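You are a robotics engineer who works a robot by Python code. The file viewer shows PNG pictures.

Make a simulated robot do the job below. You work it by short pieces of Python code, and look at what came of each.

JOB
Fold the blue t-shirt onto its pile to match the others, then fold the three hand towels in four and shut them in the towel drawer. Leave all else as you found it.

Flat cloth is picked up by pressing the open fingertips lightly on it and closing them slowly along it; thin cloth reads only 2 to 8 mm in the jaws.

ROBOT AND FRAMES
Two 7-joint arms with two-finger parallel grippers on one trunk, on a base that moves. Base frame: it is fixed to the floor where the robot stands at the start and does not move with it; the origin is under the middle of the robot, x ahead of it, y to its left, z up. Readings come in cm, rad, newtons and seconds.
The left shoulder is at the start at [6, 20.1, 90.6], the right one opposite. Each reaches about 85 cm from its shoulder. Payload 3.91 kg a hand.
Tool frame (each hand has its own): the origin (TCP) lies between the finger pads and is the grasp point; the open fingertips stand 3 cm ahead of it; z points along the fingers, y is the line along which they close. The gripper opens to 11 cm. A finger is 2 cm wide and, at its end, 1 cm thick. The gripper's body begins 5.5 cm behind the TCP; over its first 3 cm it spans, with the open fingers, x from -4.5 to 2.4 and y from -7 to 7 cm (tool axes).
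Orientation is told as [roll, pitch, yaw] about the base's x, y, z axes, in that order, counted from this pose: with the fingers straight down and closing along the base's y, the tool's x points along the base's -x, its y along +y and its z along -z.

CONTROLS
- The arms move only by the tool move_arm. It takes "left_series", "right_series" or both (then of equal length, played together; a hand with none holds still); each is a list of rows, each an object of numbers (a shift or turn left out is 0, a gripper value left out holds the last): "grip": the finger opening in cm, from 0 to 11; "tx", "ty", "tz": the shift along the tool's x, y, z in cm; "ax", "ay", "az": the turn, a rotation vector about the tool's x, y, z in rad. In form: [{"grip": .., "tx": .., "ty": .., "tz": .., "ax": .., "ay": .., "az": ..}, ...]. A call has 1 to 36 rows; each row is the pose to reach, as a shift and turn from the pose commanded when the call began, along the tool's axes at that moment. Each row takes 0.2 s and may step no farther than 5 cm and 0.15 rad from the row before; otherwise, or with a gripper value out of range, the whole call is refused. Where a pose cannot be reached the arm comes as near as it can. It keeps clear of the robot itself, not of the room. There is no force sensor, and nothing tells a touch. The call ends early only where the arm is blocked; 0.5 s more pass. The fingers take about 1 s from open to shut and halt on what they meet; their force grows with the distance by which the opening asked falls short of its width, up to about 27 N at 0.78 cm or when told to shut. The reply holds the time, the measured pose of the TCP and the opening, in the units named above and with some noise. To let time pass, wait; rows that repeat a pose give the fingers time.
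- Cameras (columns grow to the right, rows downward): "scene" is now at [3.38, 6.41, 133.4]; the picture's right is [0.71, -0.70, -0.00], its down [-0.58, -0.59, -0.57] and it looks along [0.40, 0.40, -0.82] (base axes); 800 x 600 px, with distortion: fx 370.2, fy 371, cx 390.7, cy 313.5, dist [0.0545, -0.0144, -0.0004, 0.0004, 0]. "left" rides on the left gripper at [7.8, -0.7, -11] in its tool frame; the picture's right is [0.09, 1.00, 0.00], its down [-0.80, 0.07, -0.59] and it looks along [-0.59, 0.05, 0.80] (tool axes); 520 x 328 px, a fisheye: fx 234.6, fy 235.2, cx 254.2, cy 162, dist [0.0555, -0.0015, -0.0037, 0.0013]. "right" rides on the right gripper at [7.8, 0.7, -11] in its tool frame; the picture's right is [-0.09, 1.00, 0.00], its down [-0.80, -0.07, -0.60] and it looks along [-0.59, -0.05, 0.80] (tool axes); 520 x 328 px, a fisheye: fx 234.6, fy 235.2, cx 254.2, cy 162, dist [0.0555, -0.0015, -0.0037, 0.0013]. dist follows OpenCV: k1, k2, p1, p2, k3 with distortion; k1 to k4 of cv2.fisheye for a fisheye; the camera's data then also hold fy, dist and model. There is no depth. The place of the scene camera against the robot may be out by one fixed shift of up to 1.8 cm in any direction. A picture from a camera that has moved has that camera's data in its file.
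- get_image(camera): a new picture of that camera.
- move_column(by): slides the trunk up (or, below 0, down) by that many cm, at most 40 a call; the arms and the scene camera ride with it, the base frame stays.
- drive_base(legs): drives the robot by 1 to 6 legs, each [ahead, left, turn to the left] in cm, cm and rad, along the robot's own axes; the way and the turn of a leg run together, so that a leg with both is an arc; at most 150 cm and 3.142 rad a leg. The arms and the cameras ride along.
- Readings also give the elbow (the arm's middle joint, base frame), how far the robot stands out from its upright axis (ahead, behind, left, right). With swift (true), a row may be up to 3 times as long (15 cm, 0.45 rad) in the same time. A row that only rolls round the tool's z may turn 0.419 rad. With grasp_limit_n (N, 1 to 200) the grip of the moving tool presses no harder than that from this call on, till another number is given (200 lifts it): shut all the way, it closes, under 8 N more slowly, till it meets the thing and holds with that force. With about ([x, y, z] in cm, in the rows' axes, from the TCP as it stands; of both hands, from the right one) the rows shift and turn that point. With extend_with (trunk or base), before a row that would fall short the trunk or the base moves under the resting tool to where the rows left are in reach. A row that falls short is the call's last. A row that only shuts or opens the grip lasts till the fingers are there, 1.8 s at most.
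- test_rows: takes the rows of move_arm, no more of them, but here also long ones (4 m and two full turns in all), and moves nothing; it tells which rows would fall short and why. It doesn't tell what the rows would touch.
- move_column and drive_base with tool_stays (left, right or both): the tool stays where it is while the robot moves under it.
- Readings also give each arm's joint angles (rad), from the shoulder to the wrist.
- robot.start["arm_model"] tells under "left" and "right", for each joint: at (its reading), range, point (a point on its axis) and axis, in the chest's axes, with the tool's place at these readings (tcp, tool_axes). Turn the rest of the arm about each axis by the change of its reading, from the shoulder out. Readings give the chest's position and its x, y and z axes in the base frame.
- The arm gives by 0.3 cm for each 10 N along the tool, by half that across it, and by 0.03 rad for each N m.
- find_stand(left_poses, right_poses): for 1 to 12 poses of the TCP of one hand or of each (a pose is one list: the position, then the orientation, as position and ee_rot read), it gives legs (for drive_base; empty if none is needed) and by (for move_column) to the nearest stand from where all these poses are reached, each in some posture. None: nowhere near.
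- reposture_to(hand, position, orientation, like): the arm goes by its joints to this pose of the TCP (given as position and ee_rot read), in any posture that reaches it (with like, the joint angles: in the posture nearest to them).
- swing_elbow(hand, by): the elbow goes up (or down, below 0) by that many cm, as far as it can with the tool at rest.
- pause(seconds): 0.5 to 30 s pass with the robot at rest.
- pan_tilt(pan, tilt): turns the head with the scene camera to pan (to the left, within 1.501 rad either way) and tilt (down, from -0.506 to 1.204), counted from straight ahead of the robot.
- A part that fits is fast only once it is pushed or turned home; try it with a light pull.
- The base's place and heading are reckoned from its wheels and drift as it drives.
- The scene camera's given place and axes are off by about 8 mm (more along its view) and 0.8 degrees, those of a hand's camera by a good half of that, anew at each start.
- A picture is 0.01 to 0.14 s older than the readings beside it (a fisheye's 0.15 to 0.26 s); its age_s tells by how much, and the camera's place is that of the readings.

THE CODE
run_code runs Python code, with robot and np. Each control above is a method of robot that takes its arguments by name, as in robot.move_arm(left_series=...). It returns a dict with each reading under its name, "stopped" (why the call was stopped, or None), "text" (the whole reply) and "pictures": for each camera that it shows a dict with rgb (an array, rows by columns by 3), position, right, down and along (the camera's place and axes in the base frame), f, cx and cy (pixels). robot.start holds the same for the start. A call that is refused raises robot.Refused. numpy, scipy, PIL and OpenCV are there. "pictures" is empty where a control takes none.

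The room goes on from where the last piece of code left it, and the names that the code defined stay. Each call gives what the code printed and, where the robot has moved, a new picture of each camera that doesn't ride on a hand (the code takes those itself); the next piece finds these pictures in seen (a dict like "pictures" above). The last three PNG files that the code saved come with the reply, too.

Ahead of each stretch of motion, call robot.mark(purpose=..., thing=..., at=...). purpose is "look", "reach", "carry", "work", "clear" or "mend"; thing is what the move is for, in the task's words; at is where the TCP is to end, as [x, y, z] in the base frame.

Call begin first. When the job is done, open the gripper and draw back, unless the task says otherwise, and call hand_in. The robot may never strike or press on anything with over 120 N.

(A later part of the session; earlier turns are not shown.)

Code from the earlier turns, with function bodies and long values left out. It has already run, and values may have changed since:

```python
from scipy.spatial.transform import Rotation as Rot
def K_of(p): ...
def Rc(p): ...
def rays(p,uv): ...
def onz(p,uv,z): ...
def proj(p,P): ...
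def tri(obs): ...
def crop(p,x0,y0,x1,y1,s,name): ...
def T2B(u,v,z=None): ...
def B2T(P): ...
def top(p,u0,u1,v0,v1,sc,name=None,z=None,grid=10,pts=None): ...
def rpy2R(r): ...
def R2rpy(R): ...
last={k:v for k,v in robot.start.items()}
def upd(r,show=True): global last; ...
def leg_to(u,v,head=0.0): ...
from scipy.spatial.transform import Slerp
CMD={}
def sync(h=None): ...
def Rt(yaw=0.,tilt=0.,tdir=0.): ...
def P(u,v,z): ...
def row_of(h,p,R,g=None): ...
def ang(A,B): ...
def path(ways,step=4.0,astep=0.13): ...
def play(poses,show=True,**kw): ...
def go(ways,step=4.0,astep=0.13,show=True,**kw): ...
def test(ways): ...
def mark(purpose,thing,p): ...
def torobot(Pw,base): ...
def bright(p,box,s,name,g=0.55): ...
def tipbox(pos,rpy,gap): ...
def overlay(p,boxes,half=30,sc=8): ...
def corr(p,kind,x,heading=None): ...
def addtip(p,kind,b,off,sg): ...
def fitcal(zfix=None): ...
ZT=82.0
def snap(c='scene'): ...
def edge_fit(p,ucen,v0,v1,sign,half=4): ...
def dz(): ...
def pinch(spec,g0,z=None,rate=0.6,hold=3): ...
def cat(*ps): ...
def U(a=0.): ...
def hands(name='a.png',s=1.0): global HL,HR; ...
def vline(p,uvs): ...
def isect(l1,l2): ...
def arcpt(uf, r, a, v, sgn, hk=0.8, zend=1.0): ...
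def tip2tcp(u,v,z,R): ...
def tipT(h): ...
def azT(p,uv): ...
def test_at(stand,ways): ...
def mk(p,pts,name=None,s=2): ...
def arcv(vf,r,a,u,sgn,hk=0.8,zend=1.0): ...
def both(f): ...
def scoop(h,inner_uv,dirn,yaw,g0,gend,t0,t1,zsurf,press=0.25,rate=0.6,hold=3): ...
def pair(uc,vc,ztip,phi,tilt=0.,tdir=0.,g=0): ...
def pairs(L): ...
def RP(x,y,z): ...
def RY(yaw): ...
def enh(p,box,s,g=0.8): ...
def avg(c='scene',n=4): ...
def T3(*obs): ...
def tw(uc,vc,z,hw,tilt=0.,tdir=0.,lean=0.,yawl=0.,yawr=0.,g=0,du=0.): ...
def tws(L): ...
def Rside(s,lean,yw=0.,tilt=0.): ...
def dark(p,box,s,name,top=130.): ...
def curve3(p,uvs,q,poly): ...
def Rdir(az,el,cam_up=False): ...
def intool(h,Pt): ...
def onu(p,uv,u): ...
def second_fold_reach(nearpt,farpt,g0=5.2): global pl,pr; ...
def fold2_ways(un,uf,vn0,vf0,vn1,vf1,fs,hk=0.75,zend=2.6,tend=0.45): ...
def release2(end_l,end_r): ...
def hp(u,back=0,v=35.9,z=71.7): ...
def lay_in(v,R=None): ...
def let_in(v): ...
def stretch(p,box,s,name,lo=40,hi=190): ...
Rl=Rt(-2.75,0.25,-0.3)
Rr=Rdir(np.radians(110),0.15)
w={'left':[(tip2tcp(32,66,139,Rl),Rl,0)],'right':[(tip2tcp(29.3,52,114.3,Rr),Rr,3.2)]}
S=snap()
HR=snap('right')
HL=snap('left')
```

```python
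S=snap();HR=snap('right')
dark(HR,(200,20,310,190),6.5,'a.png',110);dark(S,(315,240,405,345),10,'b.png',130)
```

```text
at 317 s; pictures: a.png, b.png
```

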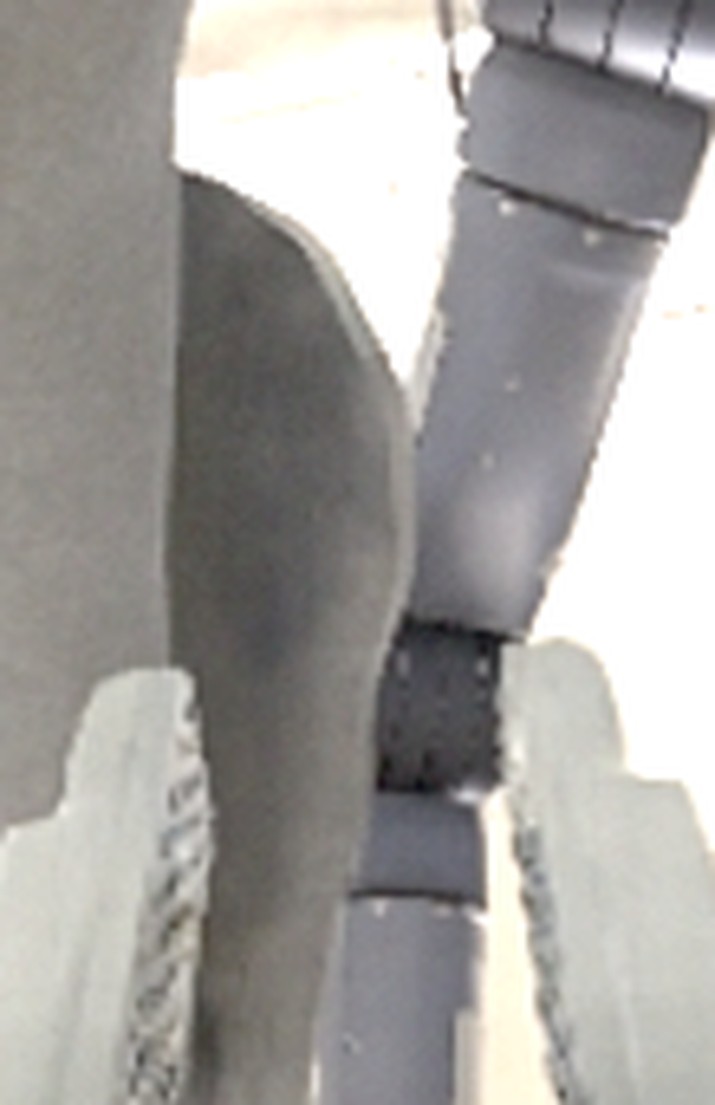

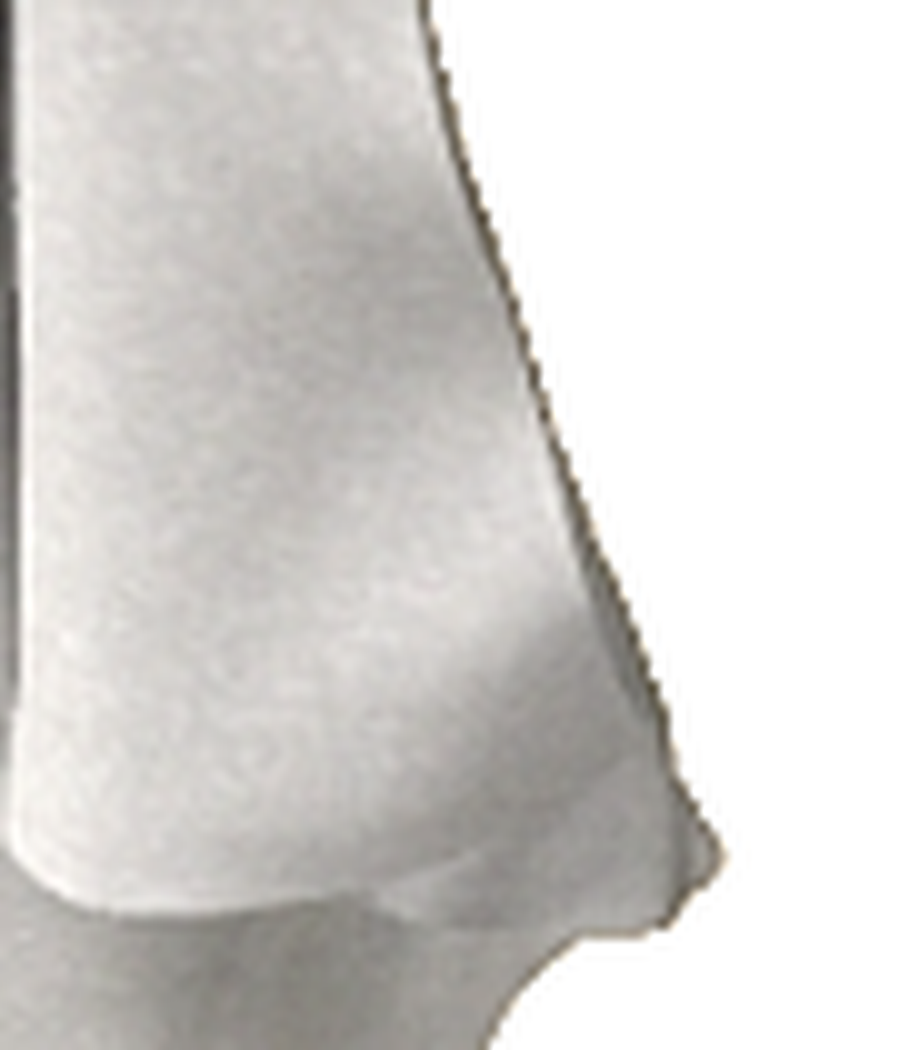

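```python
def settle(box,secs=6):
    upd(robot.pause(seconds=secs),False)
    a=snap();b=snap('right');c=snap();d=snap('right');e=snap()
    x0,y0,x1,y1=box
    print('moved px',[(np.abs(a['rgb'].astype(int)-q['rgb']).max(2)[y0:y1,x0:x1]>40).sum() for q in (c,e)])
    return e,d
S,HR=settle((280,200,410,390),7)
dark(HR,(200,20,310,190),6.5,'a.png',110);dark(S,(315,240,405,345),10,'b.png',130)
```

```text
moved px [np.int64(0), np.int64(0)]
at 324 s; pictures: scene, a.png, b.png
```

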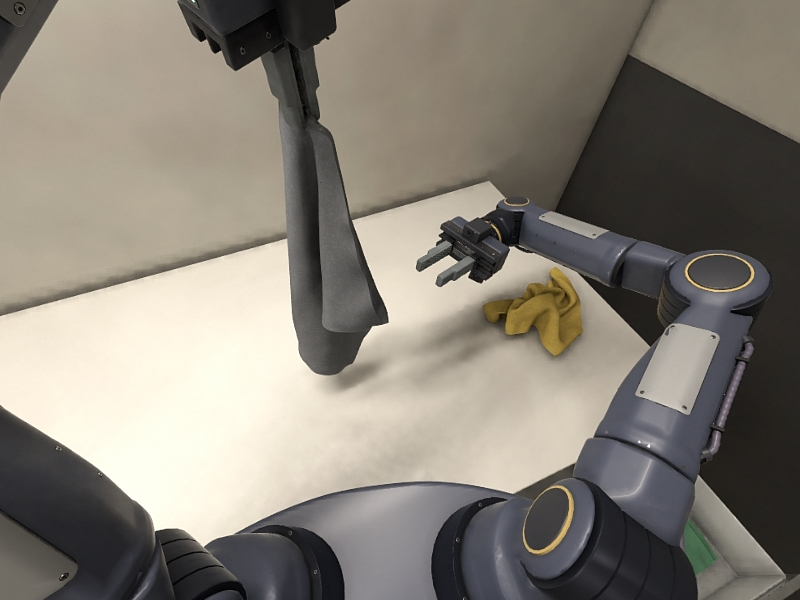

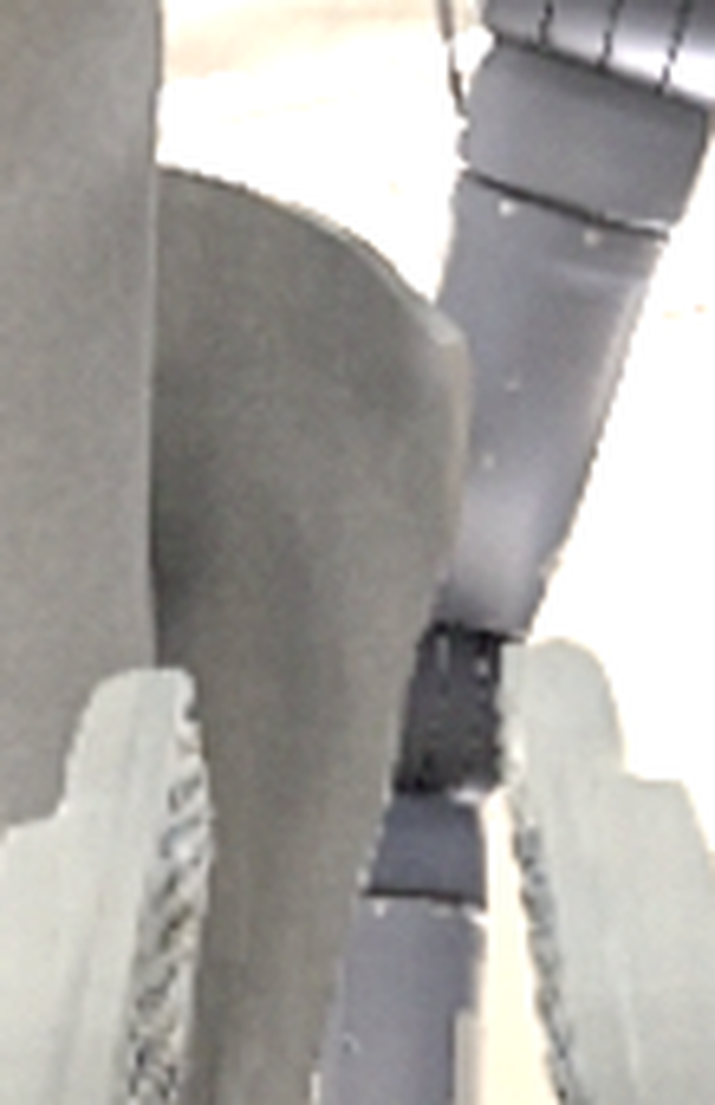

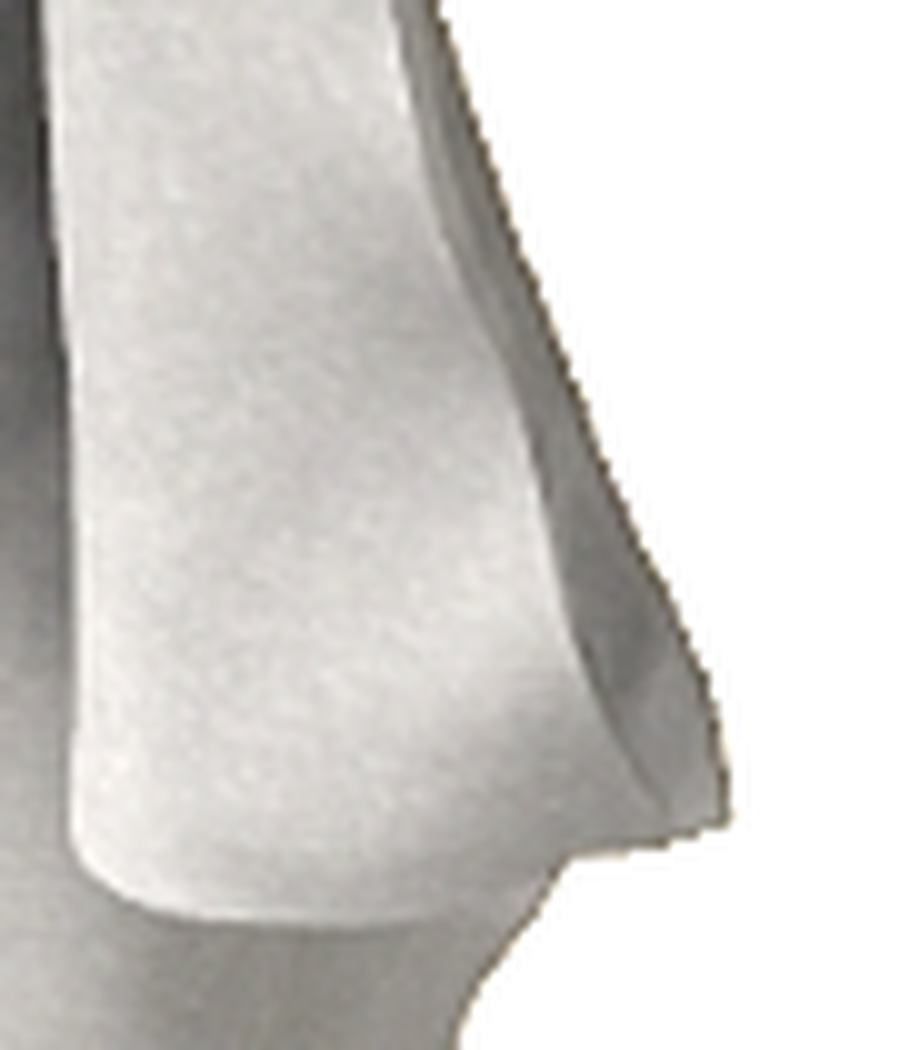

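```python
B_=T3((S,(381.7,321.5)),(HR,(270.3,71.5)));print(intool('right',B_))
print('BC');curve3(HR,[(262,63),(252,55),(240,49),(226,46.5)],S,[(381.7,321.5),(372,326),(362,331),(348,333),(334,331),(325,328)])
print('AB');curve3(HR,[(271,85),(268,107),(262,128),(255,158)],S,[(381.7,321.5),(375,311),(371,300),(367.5,285),(365,274),(359,263),(354,240)])
```

```text
[ 23.7  61.9 114.4] [0.09, 0.09]
[ 1.54  1.91 14.07]
BC
(262, 63) [ 23.1  65.9 115. ] 0.1
(252, 55) [ 24.   66.8 114. ] 0.1
(240, 49) [ 25.1  67.8 113.3] 0.2
(226, 46.5) [ 26.5  69.2 113. ] 0.1
AB
(271, 85) [ 23.5  62.4 116.4] 0.2
(268, 107) [ 23.8  63.1 119.7] 0.1
(262, 128) [ 24.8  63.2 122.7] 0.1
(255, 158) [ 26.1  63.8 128.2] 0.2
at 324 s; pictures: none, as the robot has not moved
```

```python
Rr=Rdir(np.radians(85),0.15);tgt=np.array([23.8,65.0,115.7])
pg_=tip2tcp(*tgt,Rr)
go({'right':[(pg_-6.5*Rr[:,2],Rr,3.8)]},step=1.8,astep=0.09)
S=snap();HR=snap('right')
dark(HR,(180,10,330,200),5.5,'a.png',110);dark(S,(315,240,445,370),8,'b.png',130)
```

```text
t 326.1 stopped None base [19.18, 76.38, -0.134] chest z 114.14
  left T [ 31.2  66.2 141.8] rot [ 0.17  0.19 -2.57] gap 0.62 q [-0.61  0.41  0.37  0.92 -0.59  1.92 -1.72]
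  right T [ 23.1  55.6 114.2] rot [ 3.11 -1.42 -1.46] gap 3.77 q [ 1.02  0.97  1.04  1.99  0.57  1.11 -2.13]
at 326 s; pictures: scene, a.png, b.png
```

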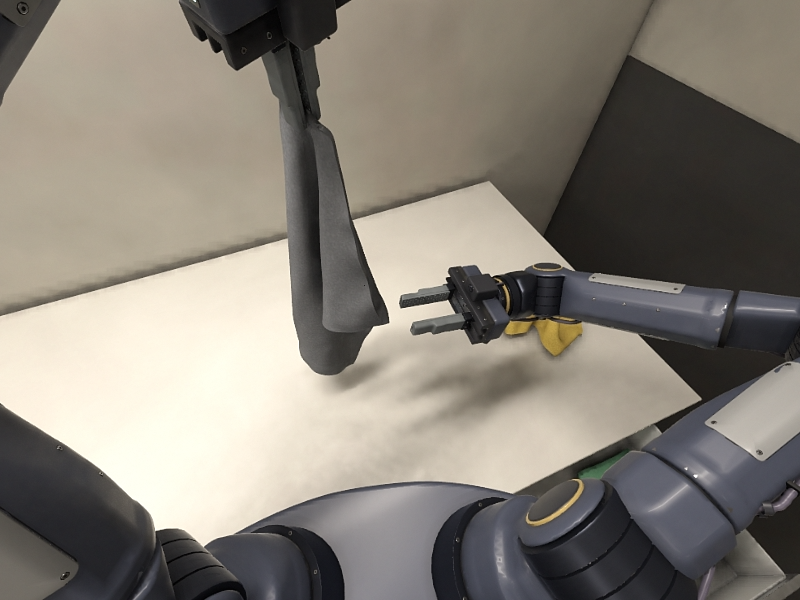

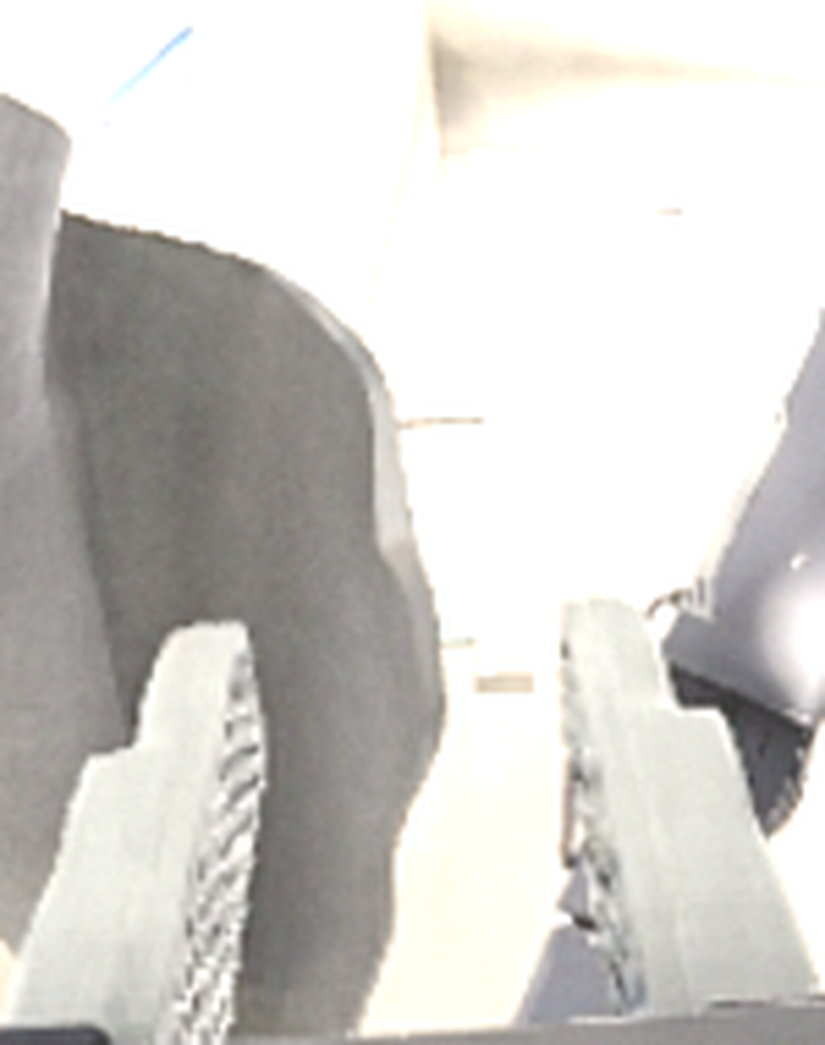

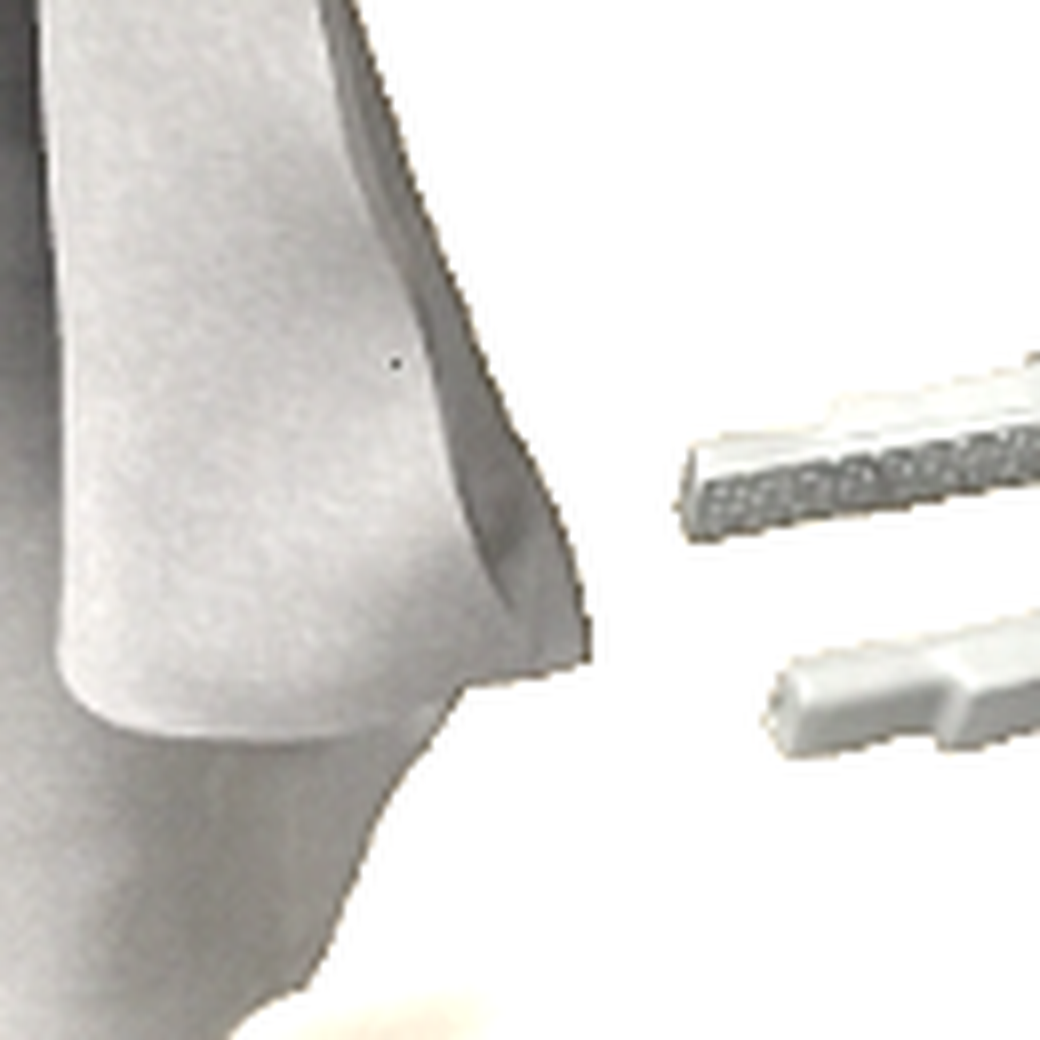

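```python
print(intool('right',T3((S,(381,320.5)),(HR,(252,109.5)))))
go({'right':[(pg_+0.2*Rr[:,2],Rr,3.8)]},step=1.2,show=False)
HR=snap('right');dark(HR,(180,10,330,200),5,'a.png',110)
p,R=CMD['right'];play({'right':[(p,R,max(0,3.8-0.7*k)) for k in range(1,9)]},show=False);print(last['right_finger_gap'])
A0=tipT('left');B0=tipT('right');print(A0,B0,np.linalg.norm(A0-B0))
def spread(A1,B1,Rl1,Rr1,d1,n=4,th=None):
    A0=tipT('left');B0=tipT('right');d0=np.linalg.norm(A0-B0);e0=(B0-A0)/d0;e1=(np.array(B1)-A1)/np.linalg.norm(np.array(B1)-A1)
    sl_=Slerp([0,1],Rot.from_matrix([CMD['left'][1],Rl1]));sr_=Slerp([0,1],Rot.from_matrix([CMD['right'][1],Rr1]))
    om=np.arccos(e0@e1);wl=[];wr=[]
    for f in np.linspace(0,1,n+1)[1:]:
        e=(np.sin((1-f)*om)*e0+np.sin(f*om)*e1)/np.sin(om);A=A0+(np.array(A1)-A0)*f;Bq=A+e*(min(d0,d1)*(1-f)+d1*f-0.8*np.sin(np.pi*f))
        Rl=sl_(f).as_matrix();Rr=sr_(f).as_matrix()
        wl.append((tip2tcp(*A,Rl),Rl,0));wr.append((tip2tcp(*Bq,Rr),Rr,0))
    return {'left':wl,'right':wr}
hd=-0.296
A1=np.array([33,75,133.]);B1=A1+23.5*np.array([np.sin(hd),-np.cos(hd),0])
def yawed(R,a): return Rot.from_euler('z',a).as_matrix()@R
w=spread(A1,B1,yawed(Rside(1,0.5,tilt=0.15),hd),yawed(Rside(-1,0.2,tilt=0.15),hd),23.5);print(test(w))
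mark('work','spread the grey hand towel',w['right'][-1][0])
go(w,step=3.3)
hands('b.png')
```

```text
[ 23.6  61.9 114.9] [0.1, 0.1]
[ 0.36 -0.02  6.33]
0.38
[ 32.  66. 139.] [ 23.81723542  65.1970017  115.72988763] 24.679962973803
every row is in reach
t 339.8 stopped None base [19.18, 76.38, -0.134] chest z 114.04
  left T [ 33.   76.4 135.5] rot [ 0.17 -0.49 -1.78] gap 0.62 q [-0.14  0.04  0.18  1.38  0.09  1.54 -1.31]
  right T [ 25.7  52.  135.9] rot [-0.15 -0.2   1.47] gap 0.41 q [ 0.31  0.29  1.16  1.28 -0.48  1.74 -0.86]
at 340 s; pictures: scene, a.png, b.png
```

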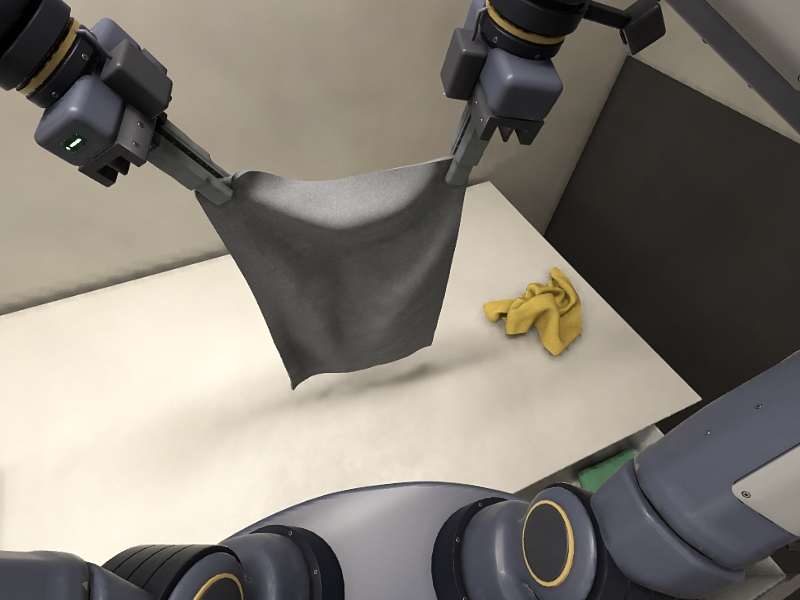

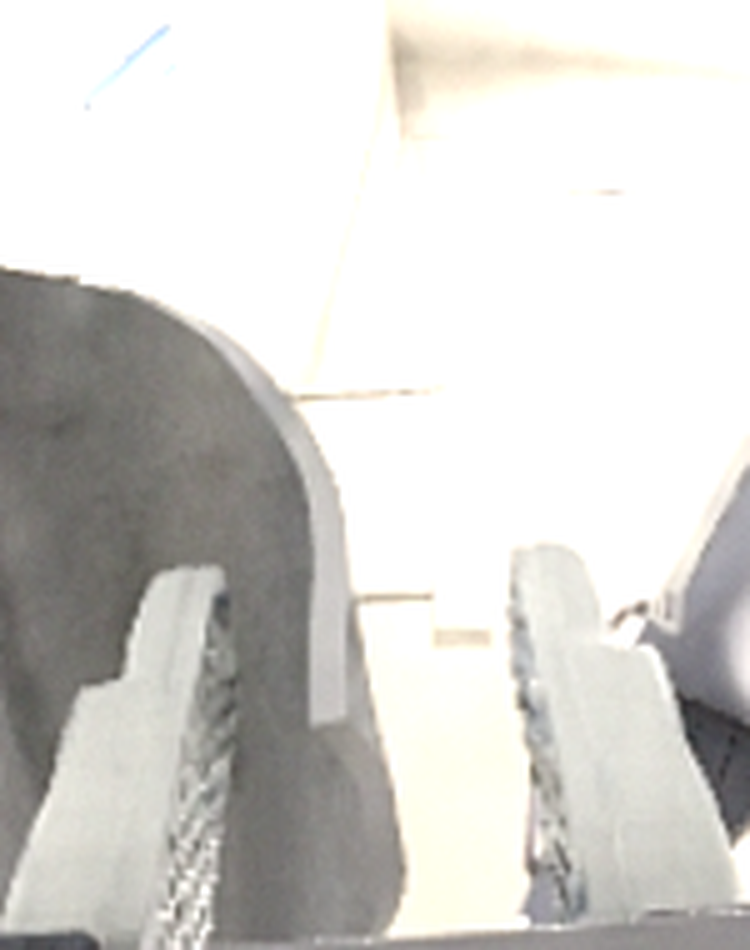

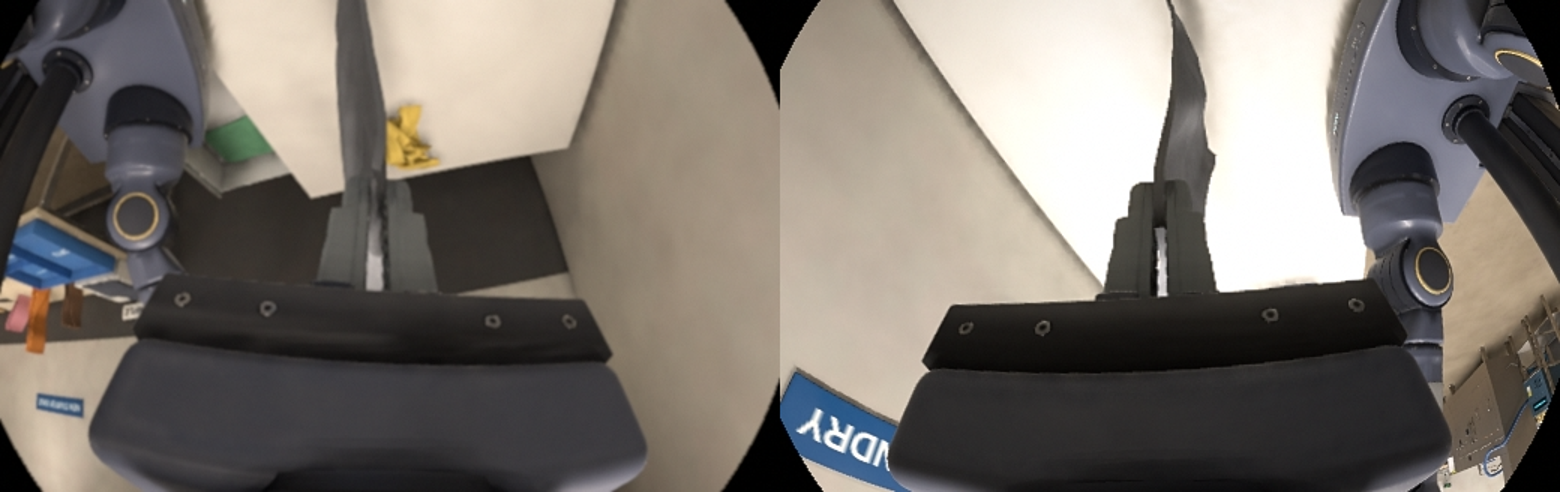

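```python
def tw2(uc,vc,z,hw,tilt,ll=0.,lr=0.,yl=0.,yr=0.,g=0,du=0.):
    a=tw(uc,vc,z,hw,tilt=tilt,lean=ll,yawl=yl,g=g,du=du)[0];b=tw(uc,vc,z,hw,tilt=tilt,lean=lr,yawr=yr,g=g,du=du)[1];return a,b
def tws2(L):
    q=[tw2(*a) for a in L];return {'left':[a for a,b in q],'right':[b for a,b in q]}
mark('work','lay the grey hand towel flat',P(47,91,100))
leg=leg_to(-24,80,head=-0.1);print(leg)
r=upd(robot.drive_base(legs=[leg]));sync()
S=snap();print(edge_fit(S,81.4,5,60,1),edge_fit(S,0,3,30,-1))
vc=79;hw=12.3
L=[(12,vc,127,hw,0.1,0.45,0.15),(10,vc,123.7,hw,0.1,0.45,0.15),(16,vc,119.3,hw,0.1,0.45,0.15),(27,vc,112.5,hw,0.15,0.4,0.12,0.1),(37,vc,105.5,hw,0.25,0.35,0.1,0.2),(47.5,vc,98,hw,0.4,0.3,0.1,0.25)]
w=tws2(L);print(test(w))
go(w,step=[2,1.5,2,2.5,2.5,2.2])
hands('a.png');S=snap();top(S,0,50,55,110,16,'b.png',grid=5,z=ZT+.4)
```

```text
[-15.452885186167782, 2.278946051882565, 0.196]
t 341.9 stopped None base [4.25, 78.93, 0.059] chest z 114.11
  left T [ 17.2  89.9 135.6] rot [ 0.17 -0.49 -1.59] gap 0.62 q [-0.14  0.04  0.18  1.38  0.09  1.54 -1.31]
  right T [ 14.7  64.5 135.8] rot [-0.15 -0.2   1.66] gap 0.41 q [ 0.31  0.29  1.16  1.28 -0.48  1.73 -0.86]
(array([3.9264462e-03, 8.1049583e+01]), np.float64(0.4909090909090909)) (array([ 0.00207544, -0.5276105 ]), np.float64(0.7333333333333333))
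every row is in reach
t 349.1 stopped None base [4.26, 78.93, 0.059] chest z 114.18
  left T [ 46.3  92.2 100.6] rot [ 0.34 -0.37 -1.28] gap 0.62 q [ 0.04  0.9  -0.03  1.17 -0.03  0.65 -1.38]
  right T [ 46.4  66.3 100.8] rot [-0.41 -0.09  1.78] gap 0.4 q [ 0.07  1.21  0.73  0.91 -1.14  1.01 -1.07]
at 349 s; pictures: scene, a.png, b.png
```

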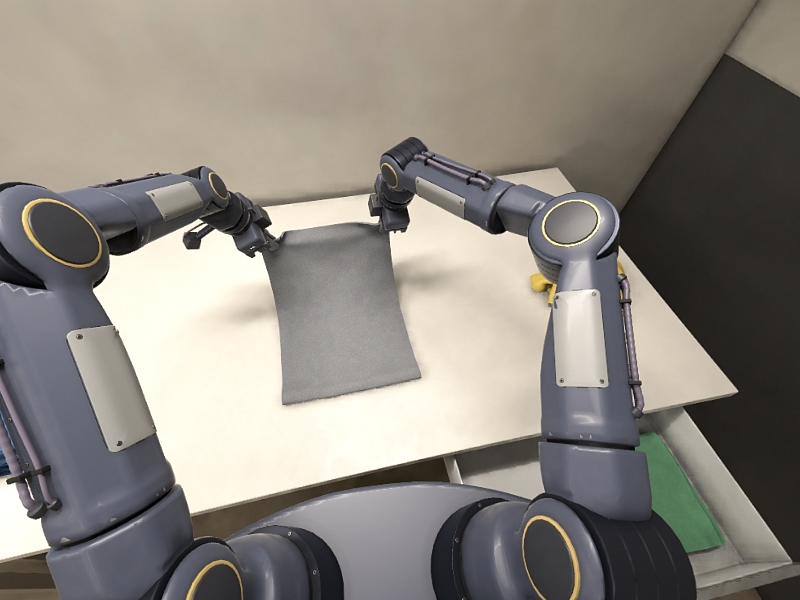

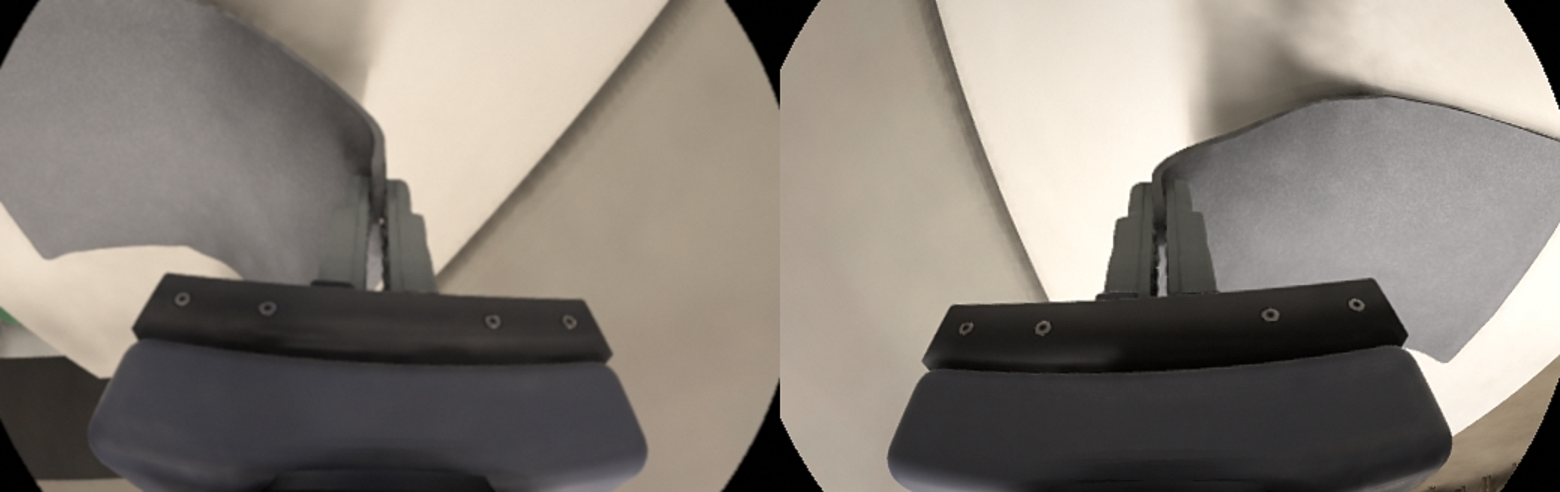

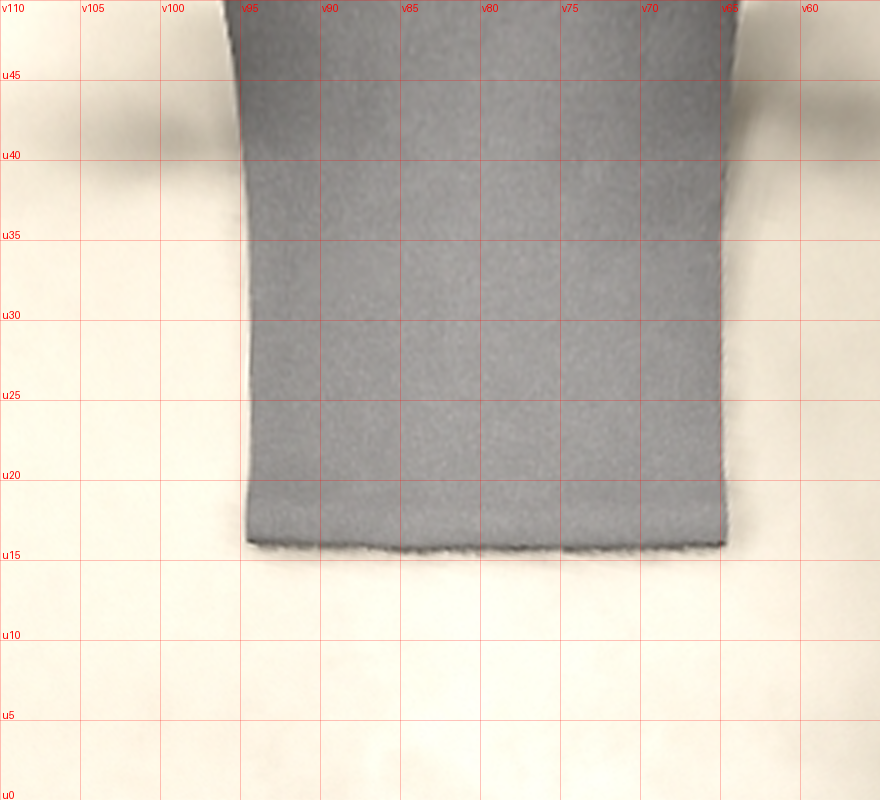

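```python
S=avg('scene',4)
import inspect
top(S,5,60,55,105,14,'t1.png',82.5,True)
print(tipT('left'),tipT('right'))
hands('h.png')
from PIL import Image
Image.fromarray(S['rgb'].astype(np.uint8)).save('s.png')
```

```text
[47.5 91.3 98. ] [47.5 66.7 98. ]
at 349 s; pictures: t1.png, h.png, s.png
```

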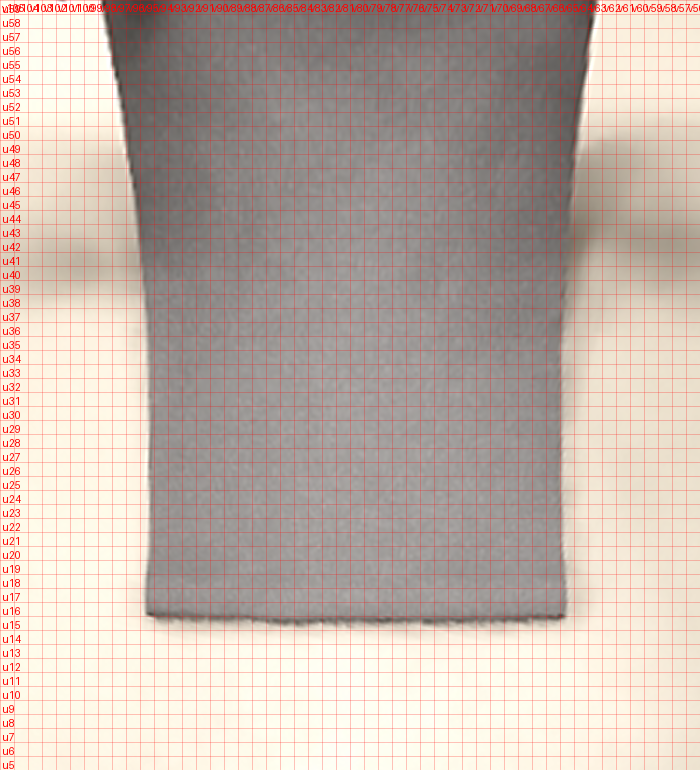

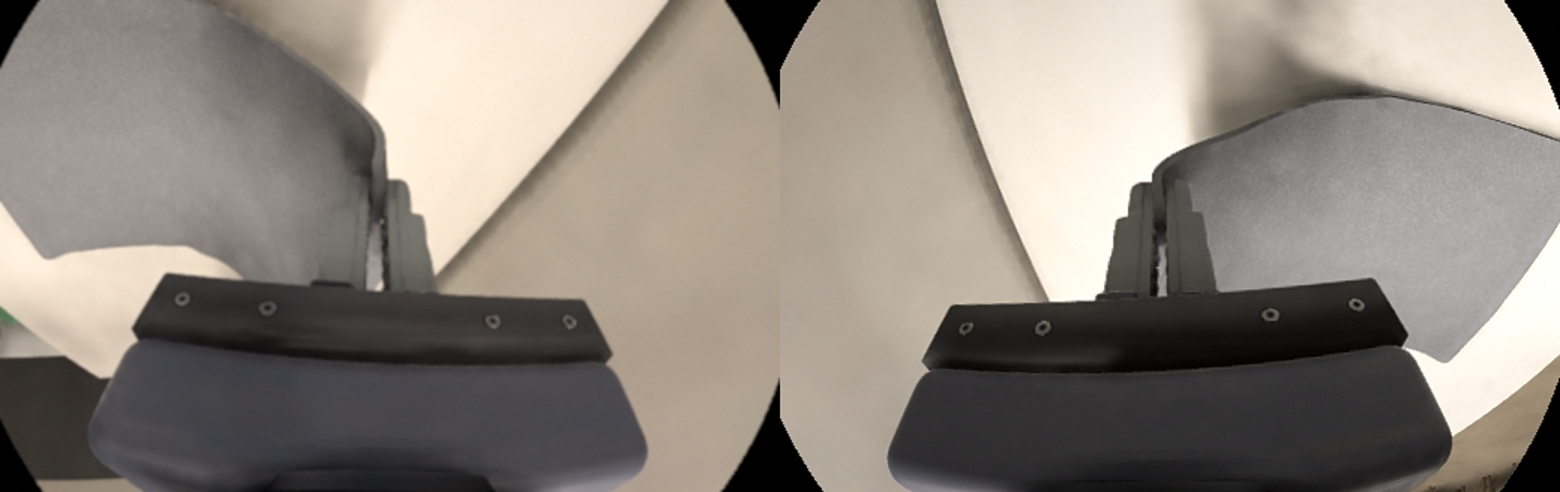

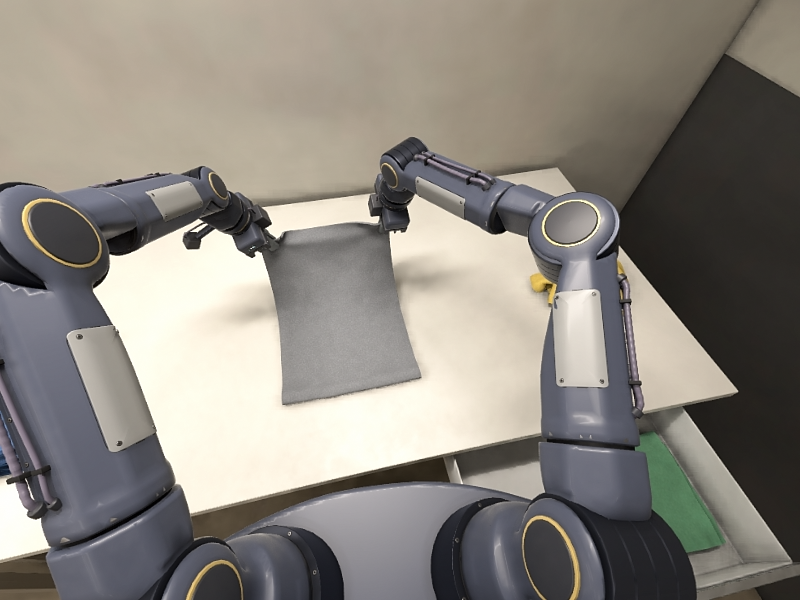

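```python
S=avg('scene',8)
a=S['rgb'].astype(float)
box=(270,350,435,420)
im=np.clip((a-40)/(200-40),0,1)*255
Image.fromarray(im.astype(np.uint8)).crop(box).resize((165*8,70*8),Image.LANCZOS).save('z.png')
t=top(S,10,45,60,100,20,None,82.5)
g=t.mean(2)
prof=g[:,250:550].mean(1)
print([(round(45-(i+.5)/20,1),int(prof[i])) for i in range(300,660,8)])
HL=avg('left',4);HR=avg('right',4)
W=Image.new('RGB',(1500,700))
W.paste(enh(HL,(0,90,150,230),5,0.9),(0,0));W.paste(enh(HR,(370,130,520,270),5,0.9),(750,0));W.save('h.png')
```

```text
[(30.0, 159), (29.6, 159), (29.2, 158), (28.8, 159), (28.4, 159), (28.0, 159), (27.6, 160), (27.2, 159), (26.8, 159), (26.4, 159), (26.0, 159), (25.6, 159), (25.2, 159), (24.8, 159), (24.4, 159), (24.0, 160), (23.6, 160), (23.2, 160), (22.8, 160), (22.4, 159), (22.0, 159), (21.6, 158), (21.2, 158), (20.8, 158), (20.4, 158), (20.0, 158), (19.6, 157), (19.2, 157), (18.8, 155), (18.4, 156), (18.0, 159), (17.6, 160), (17.2, 160), (16.8, 156), (16.4, 152), (16.0, 136), (15.6, 129), (15.2, 208), (14.8, 228), (14.4, 240), (14.0, 245), (13.6, 248), (13.2, 248), (12.8, 248), (12.4, 249)]
at 349 s; pictures: z.png, h.png
```

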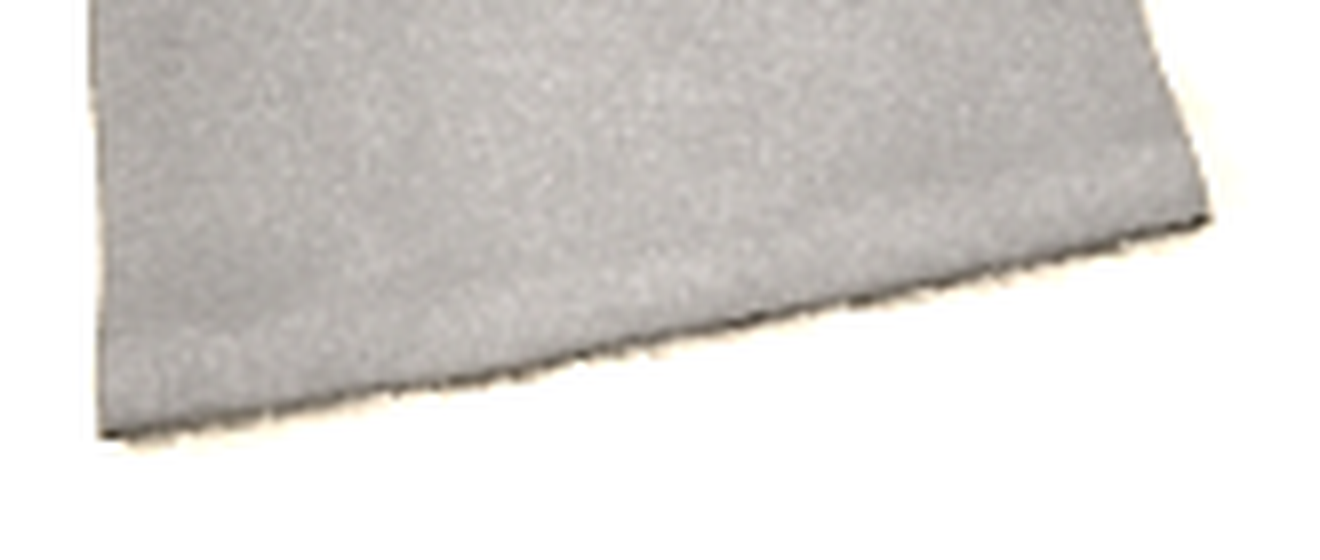

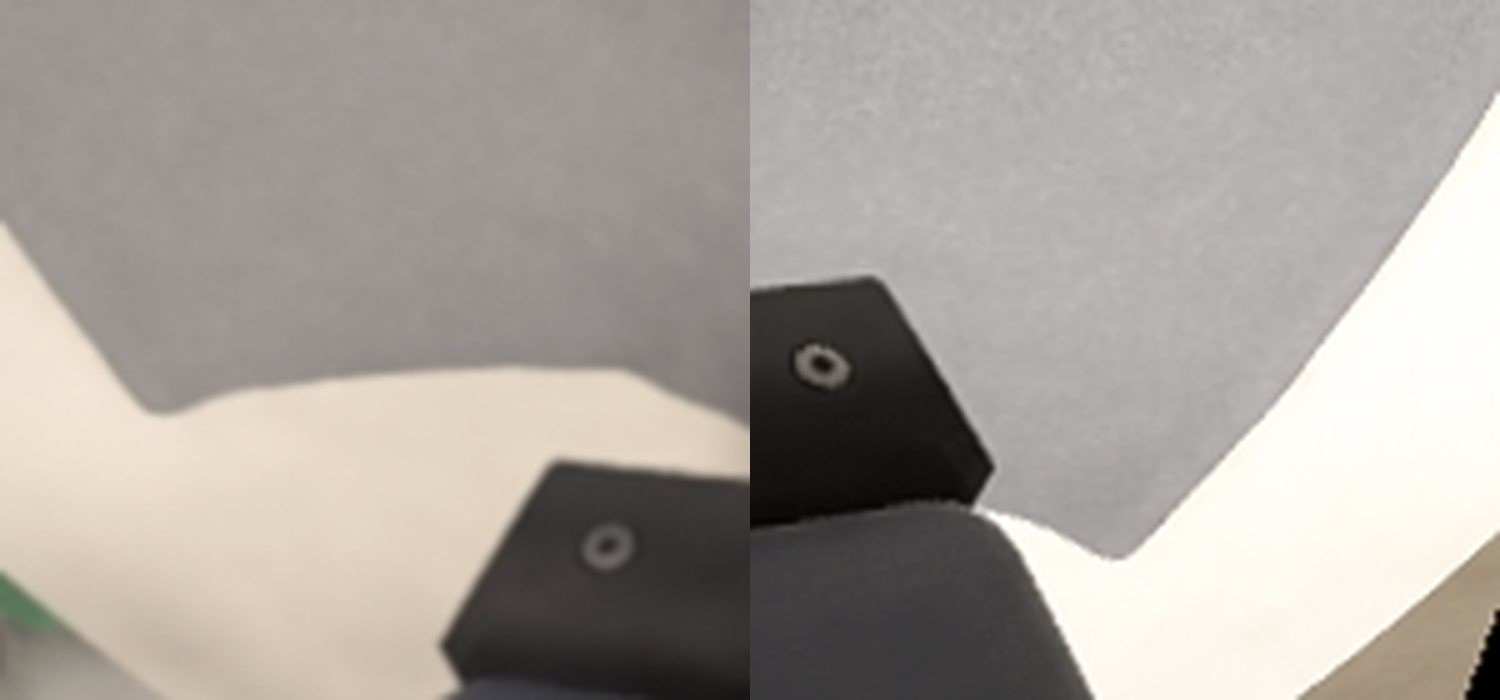

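```python
mark('work','grey hand towel',tw2(30,79,99,12.3,0.35,0.3,0.1,0.1)[1][0])
r=go(tws2([(42,79,99,12.3,0.38,0.3,0.1,0.2),(34,79,99.5,12.3,0.35,0.3,0.1,0.05),(30,79,99,12.3,0.35,0.3,0.1,0.0)]),step=2.5)
HL=avg('left',3);HR=avg('right',3);S=avg('scene',4)
Image.fromarray(np.hstack([HL['rgb'],HR['rgb']]).astype(np.uint8)).resize((1560,492),Image.BICUBIC).save('h.png')
top(S,5,50,55,105,14,'t1.png',82.5,10)
for H in(HL,HR):print(proj(H,T2B(np.array([15.8,15.8]),np.array([94.5,64.7]),82.5)))
```

```text
t 351.7 stopped None base [4.26, 78.93, 0.059] chest z 114.11
  left T [ 28.9  92.3 101.6] rot [ 0.37 -0.28 -1.51] gap 0.62 q [ 0.01  0.5  -0.01  1.89 -0.14  0.38 -1.48]
  right T [ 29.1  66.3 101.9] rot [-0.35 -0.09  1.77] gap 0.4 q [ 0.24  0.82  0.73  1.71 -1.2   0.85 -0.63]
[[ 81.26943714  29.5224162 ]
 [145.62054563 179.74488193]]
[[364.72946137 214.15509791]
 [417.09079106  57.22013892]]
at 352 s; pictures: scene, h.png, t1.png
```

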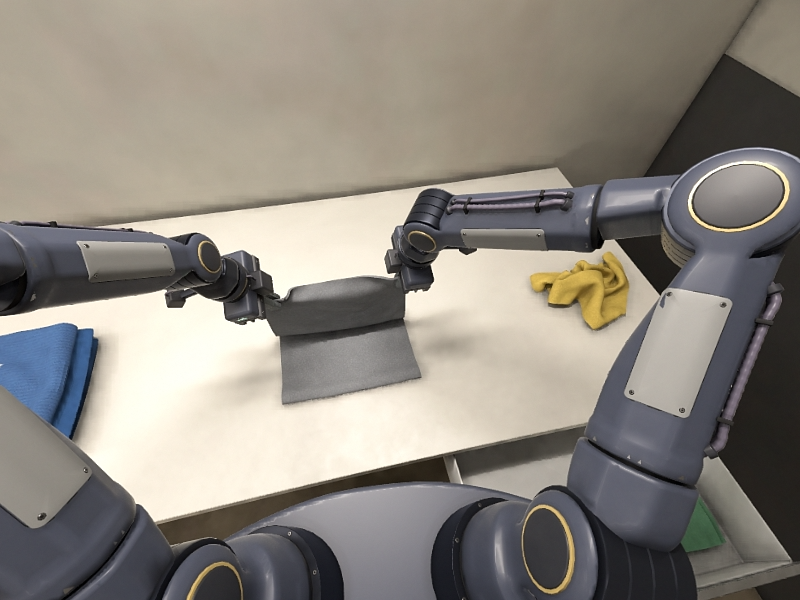

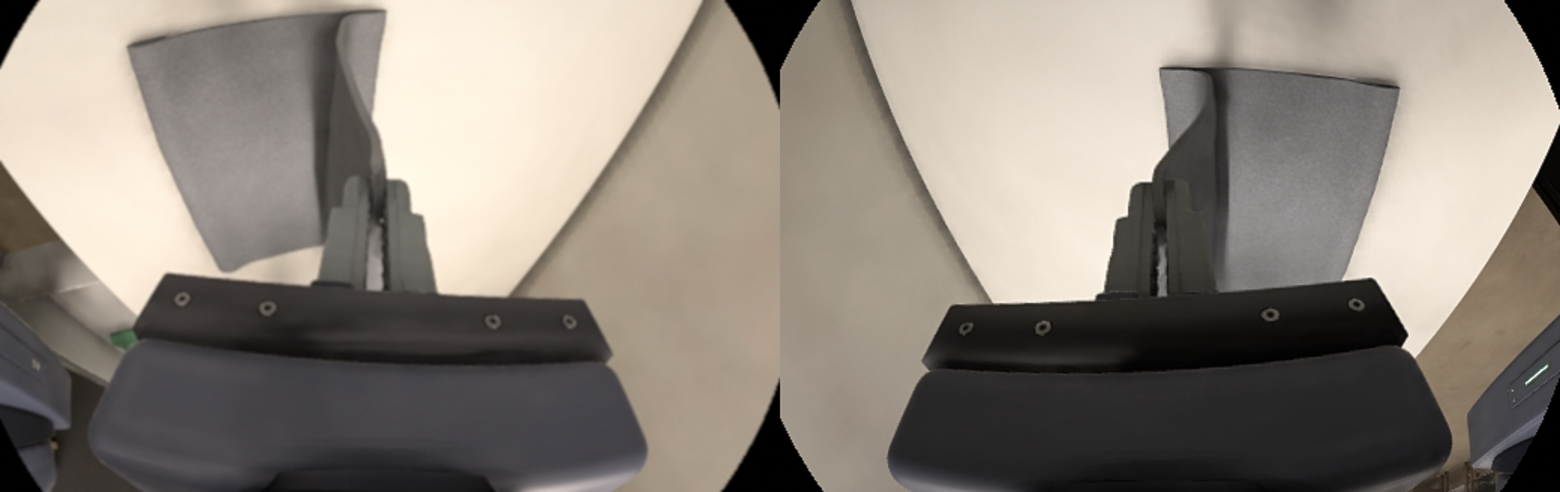

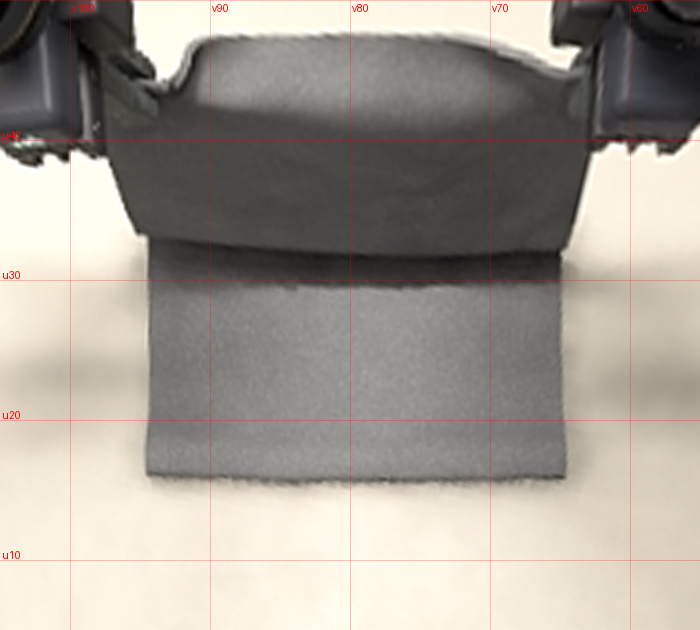

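```python
HL=avg('left',8);HR=avg('right',8)
W=Image.new('RGB',(1400,1120))
W.paste(enh(HL,(75,5,145,45),20,0.8).resize((1400,560)) if False else enh(HL,(75,12,145,40),20,0.8),(0,0));W.paste(enh(HR,(355,42,425,70),20,0.8),(0,560));W.save('h.png')
```

```text
at 352 s; pictures: h.png
```

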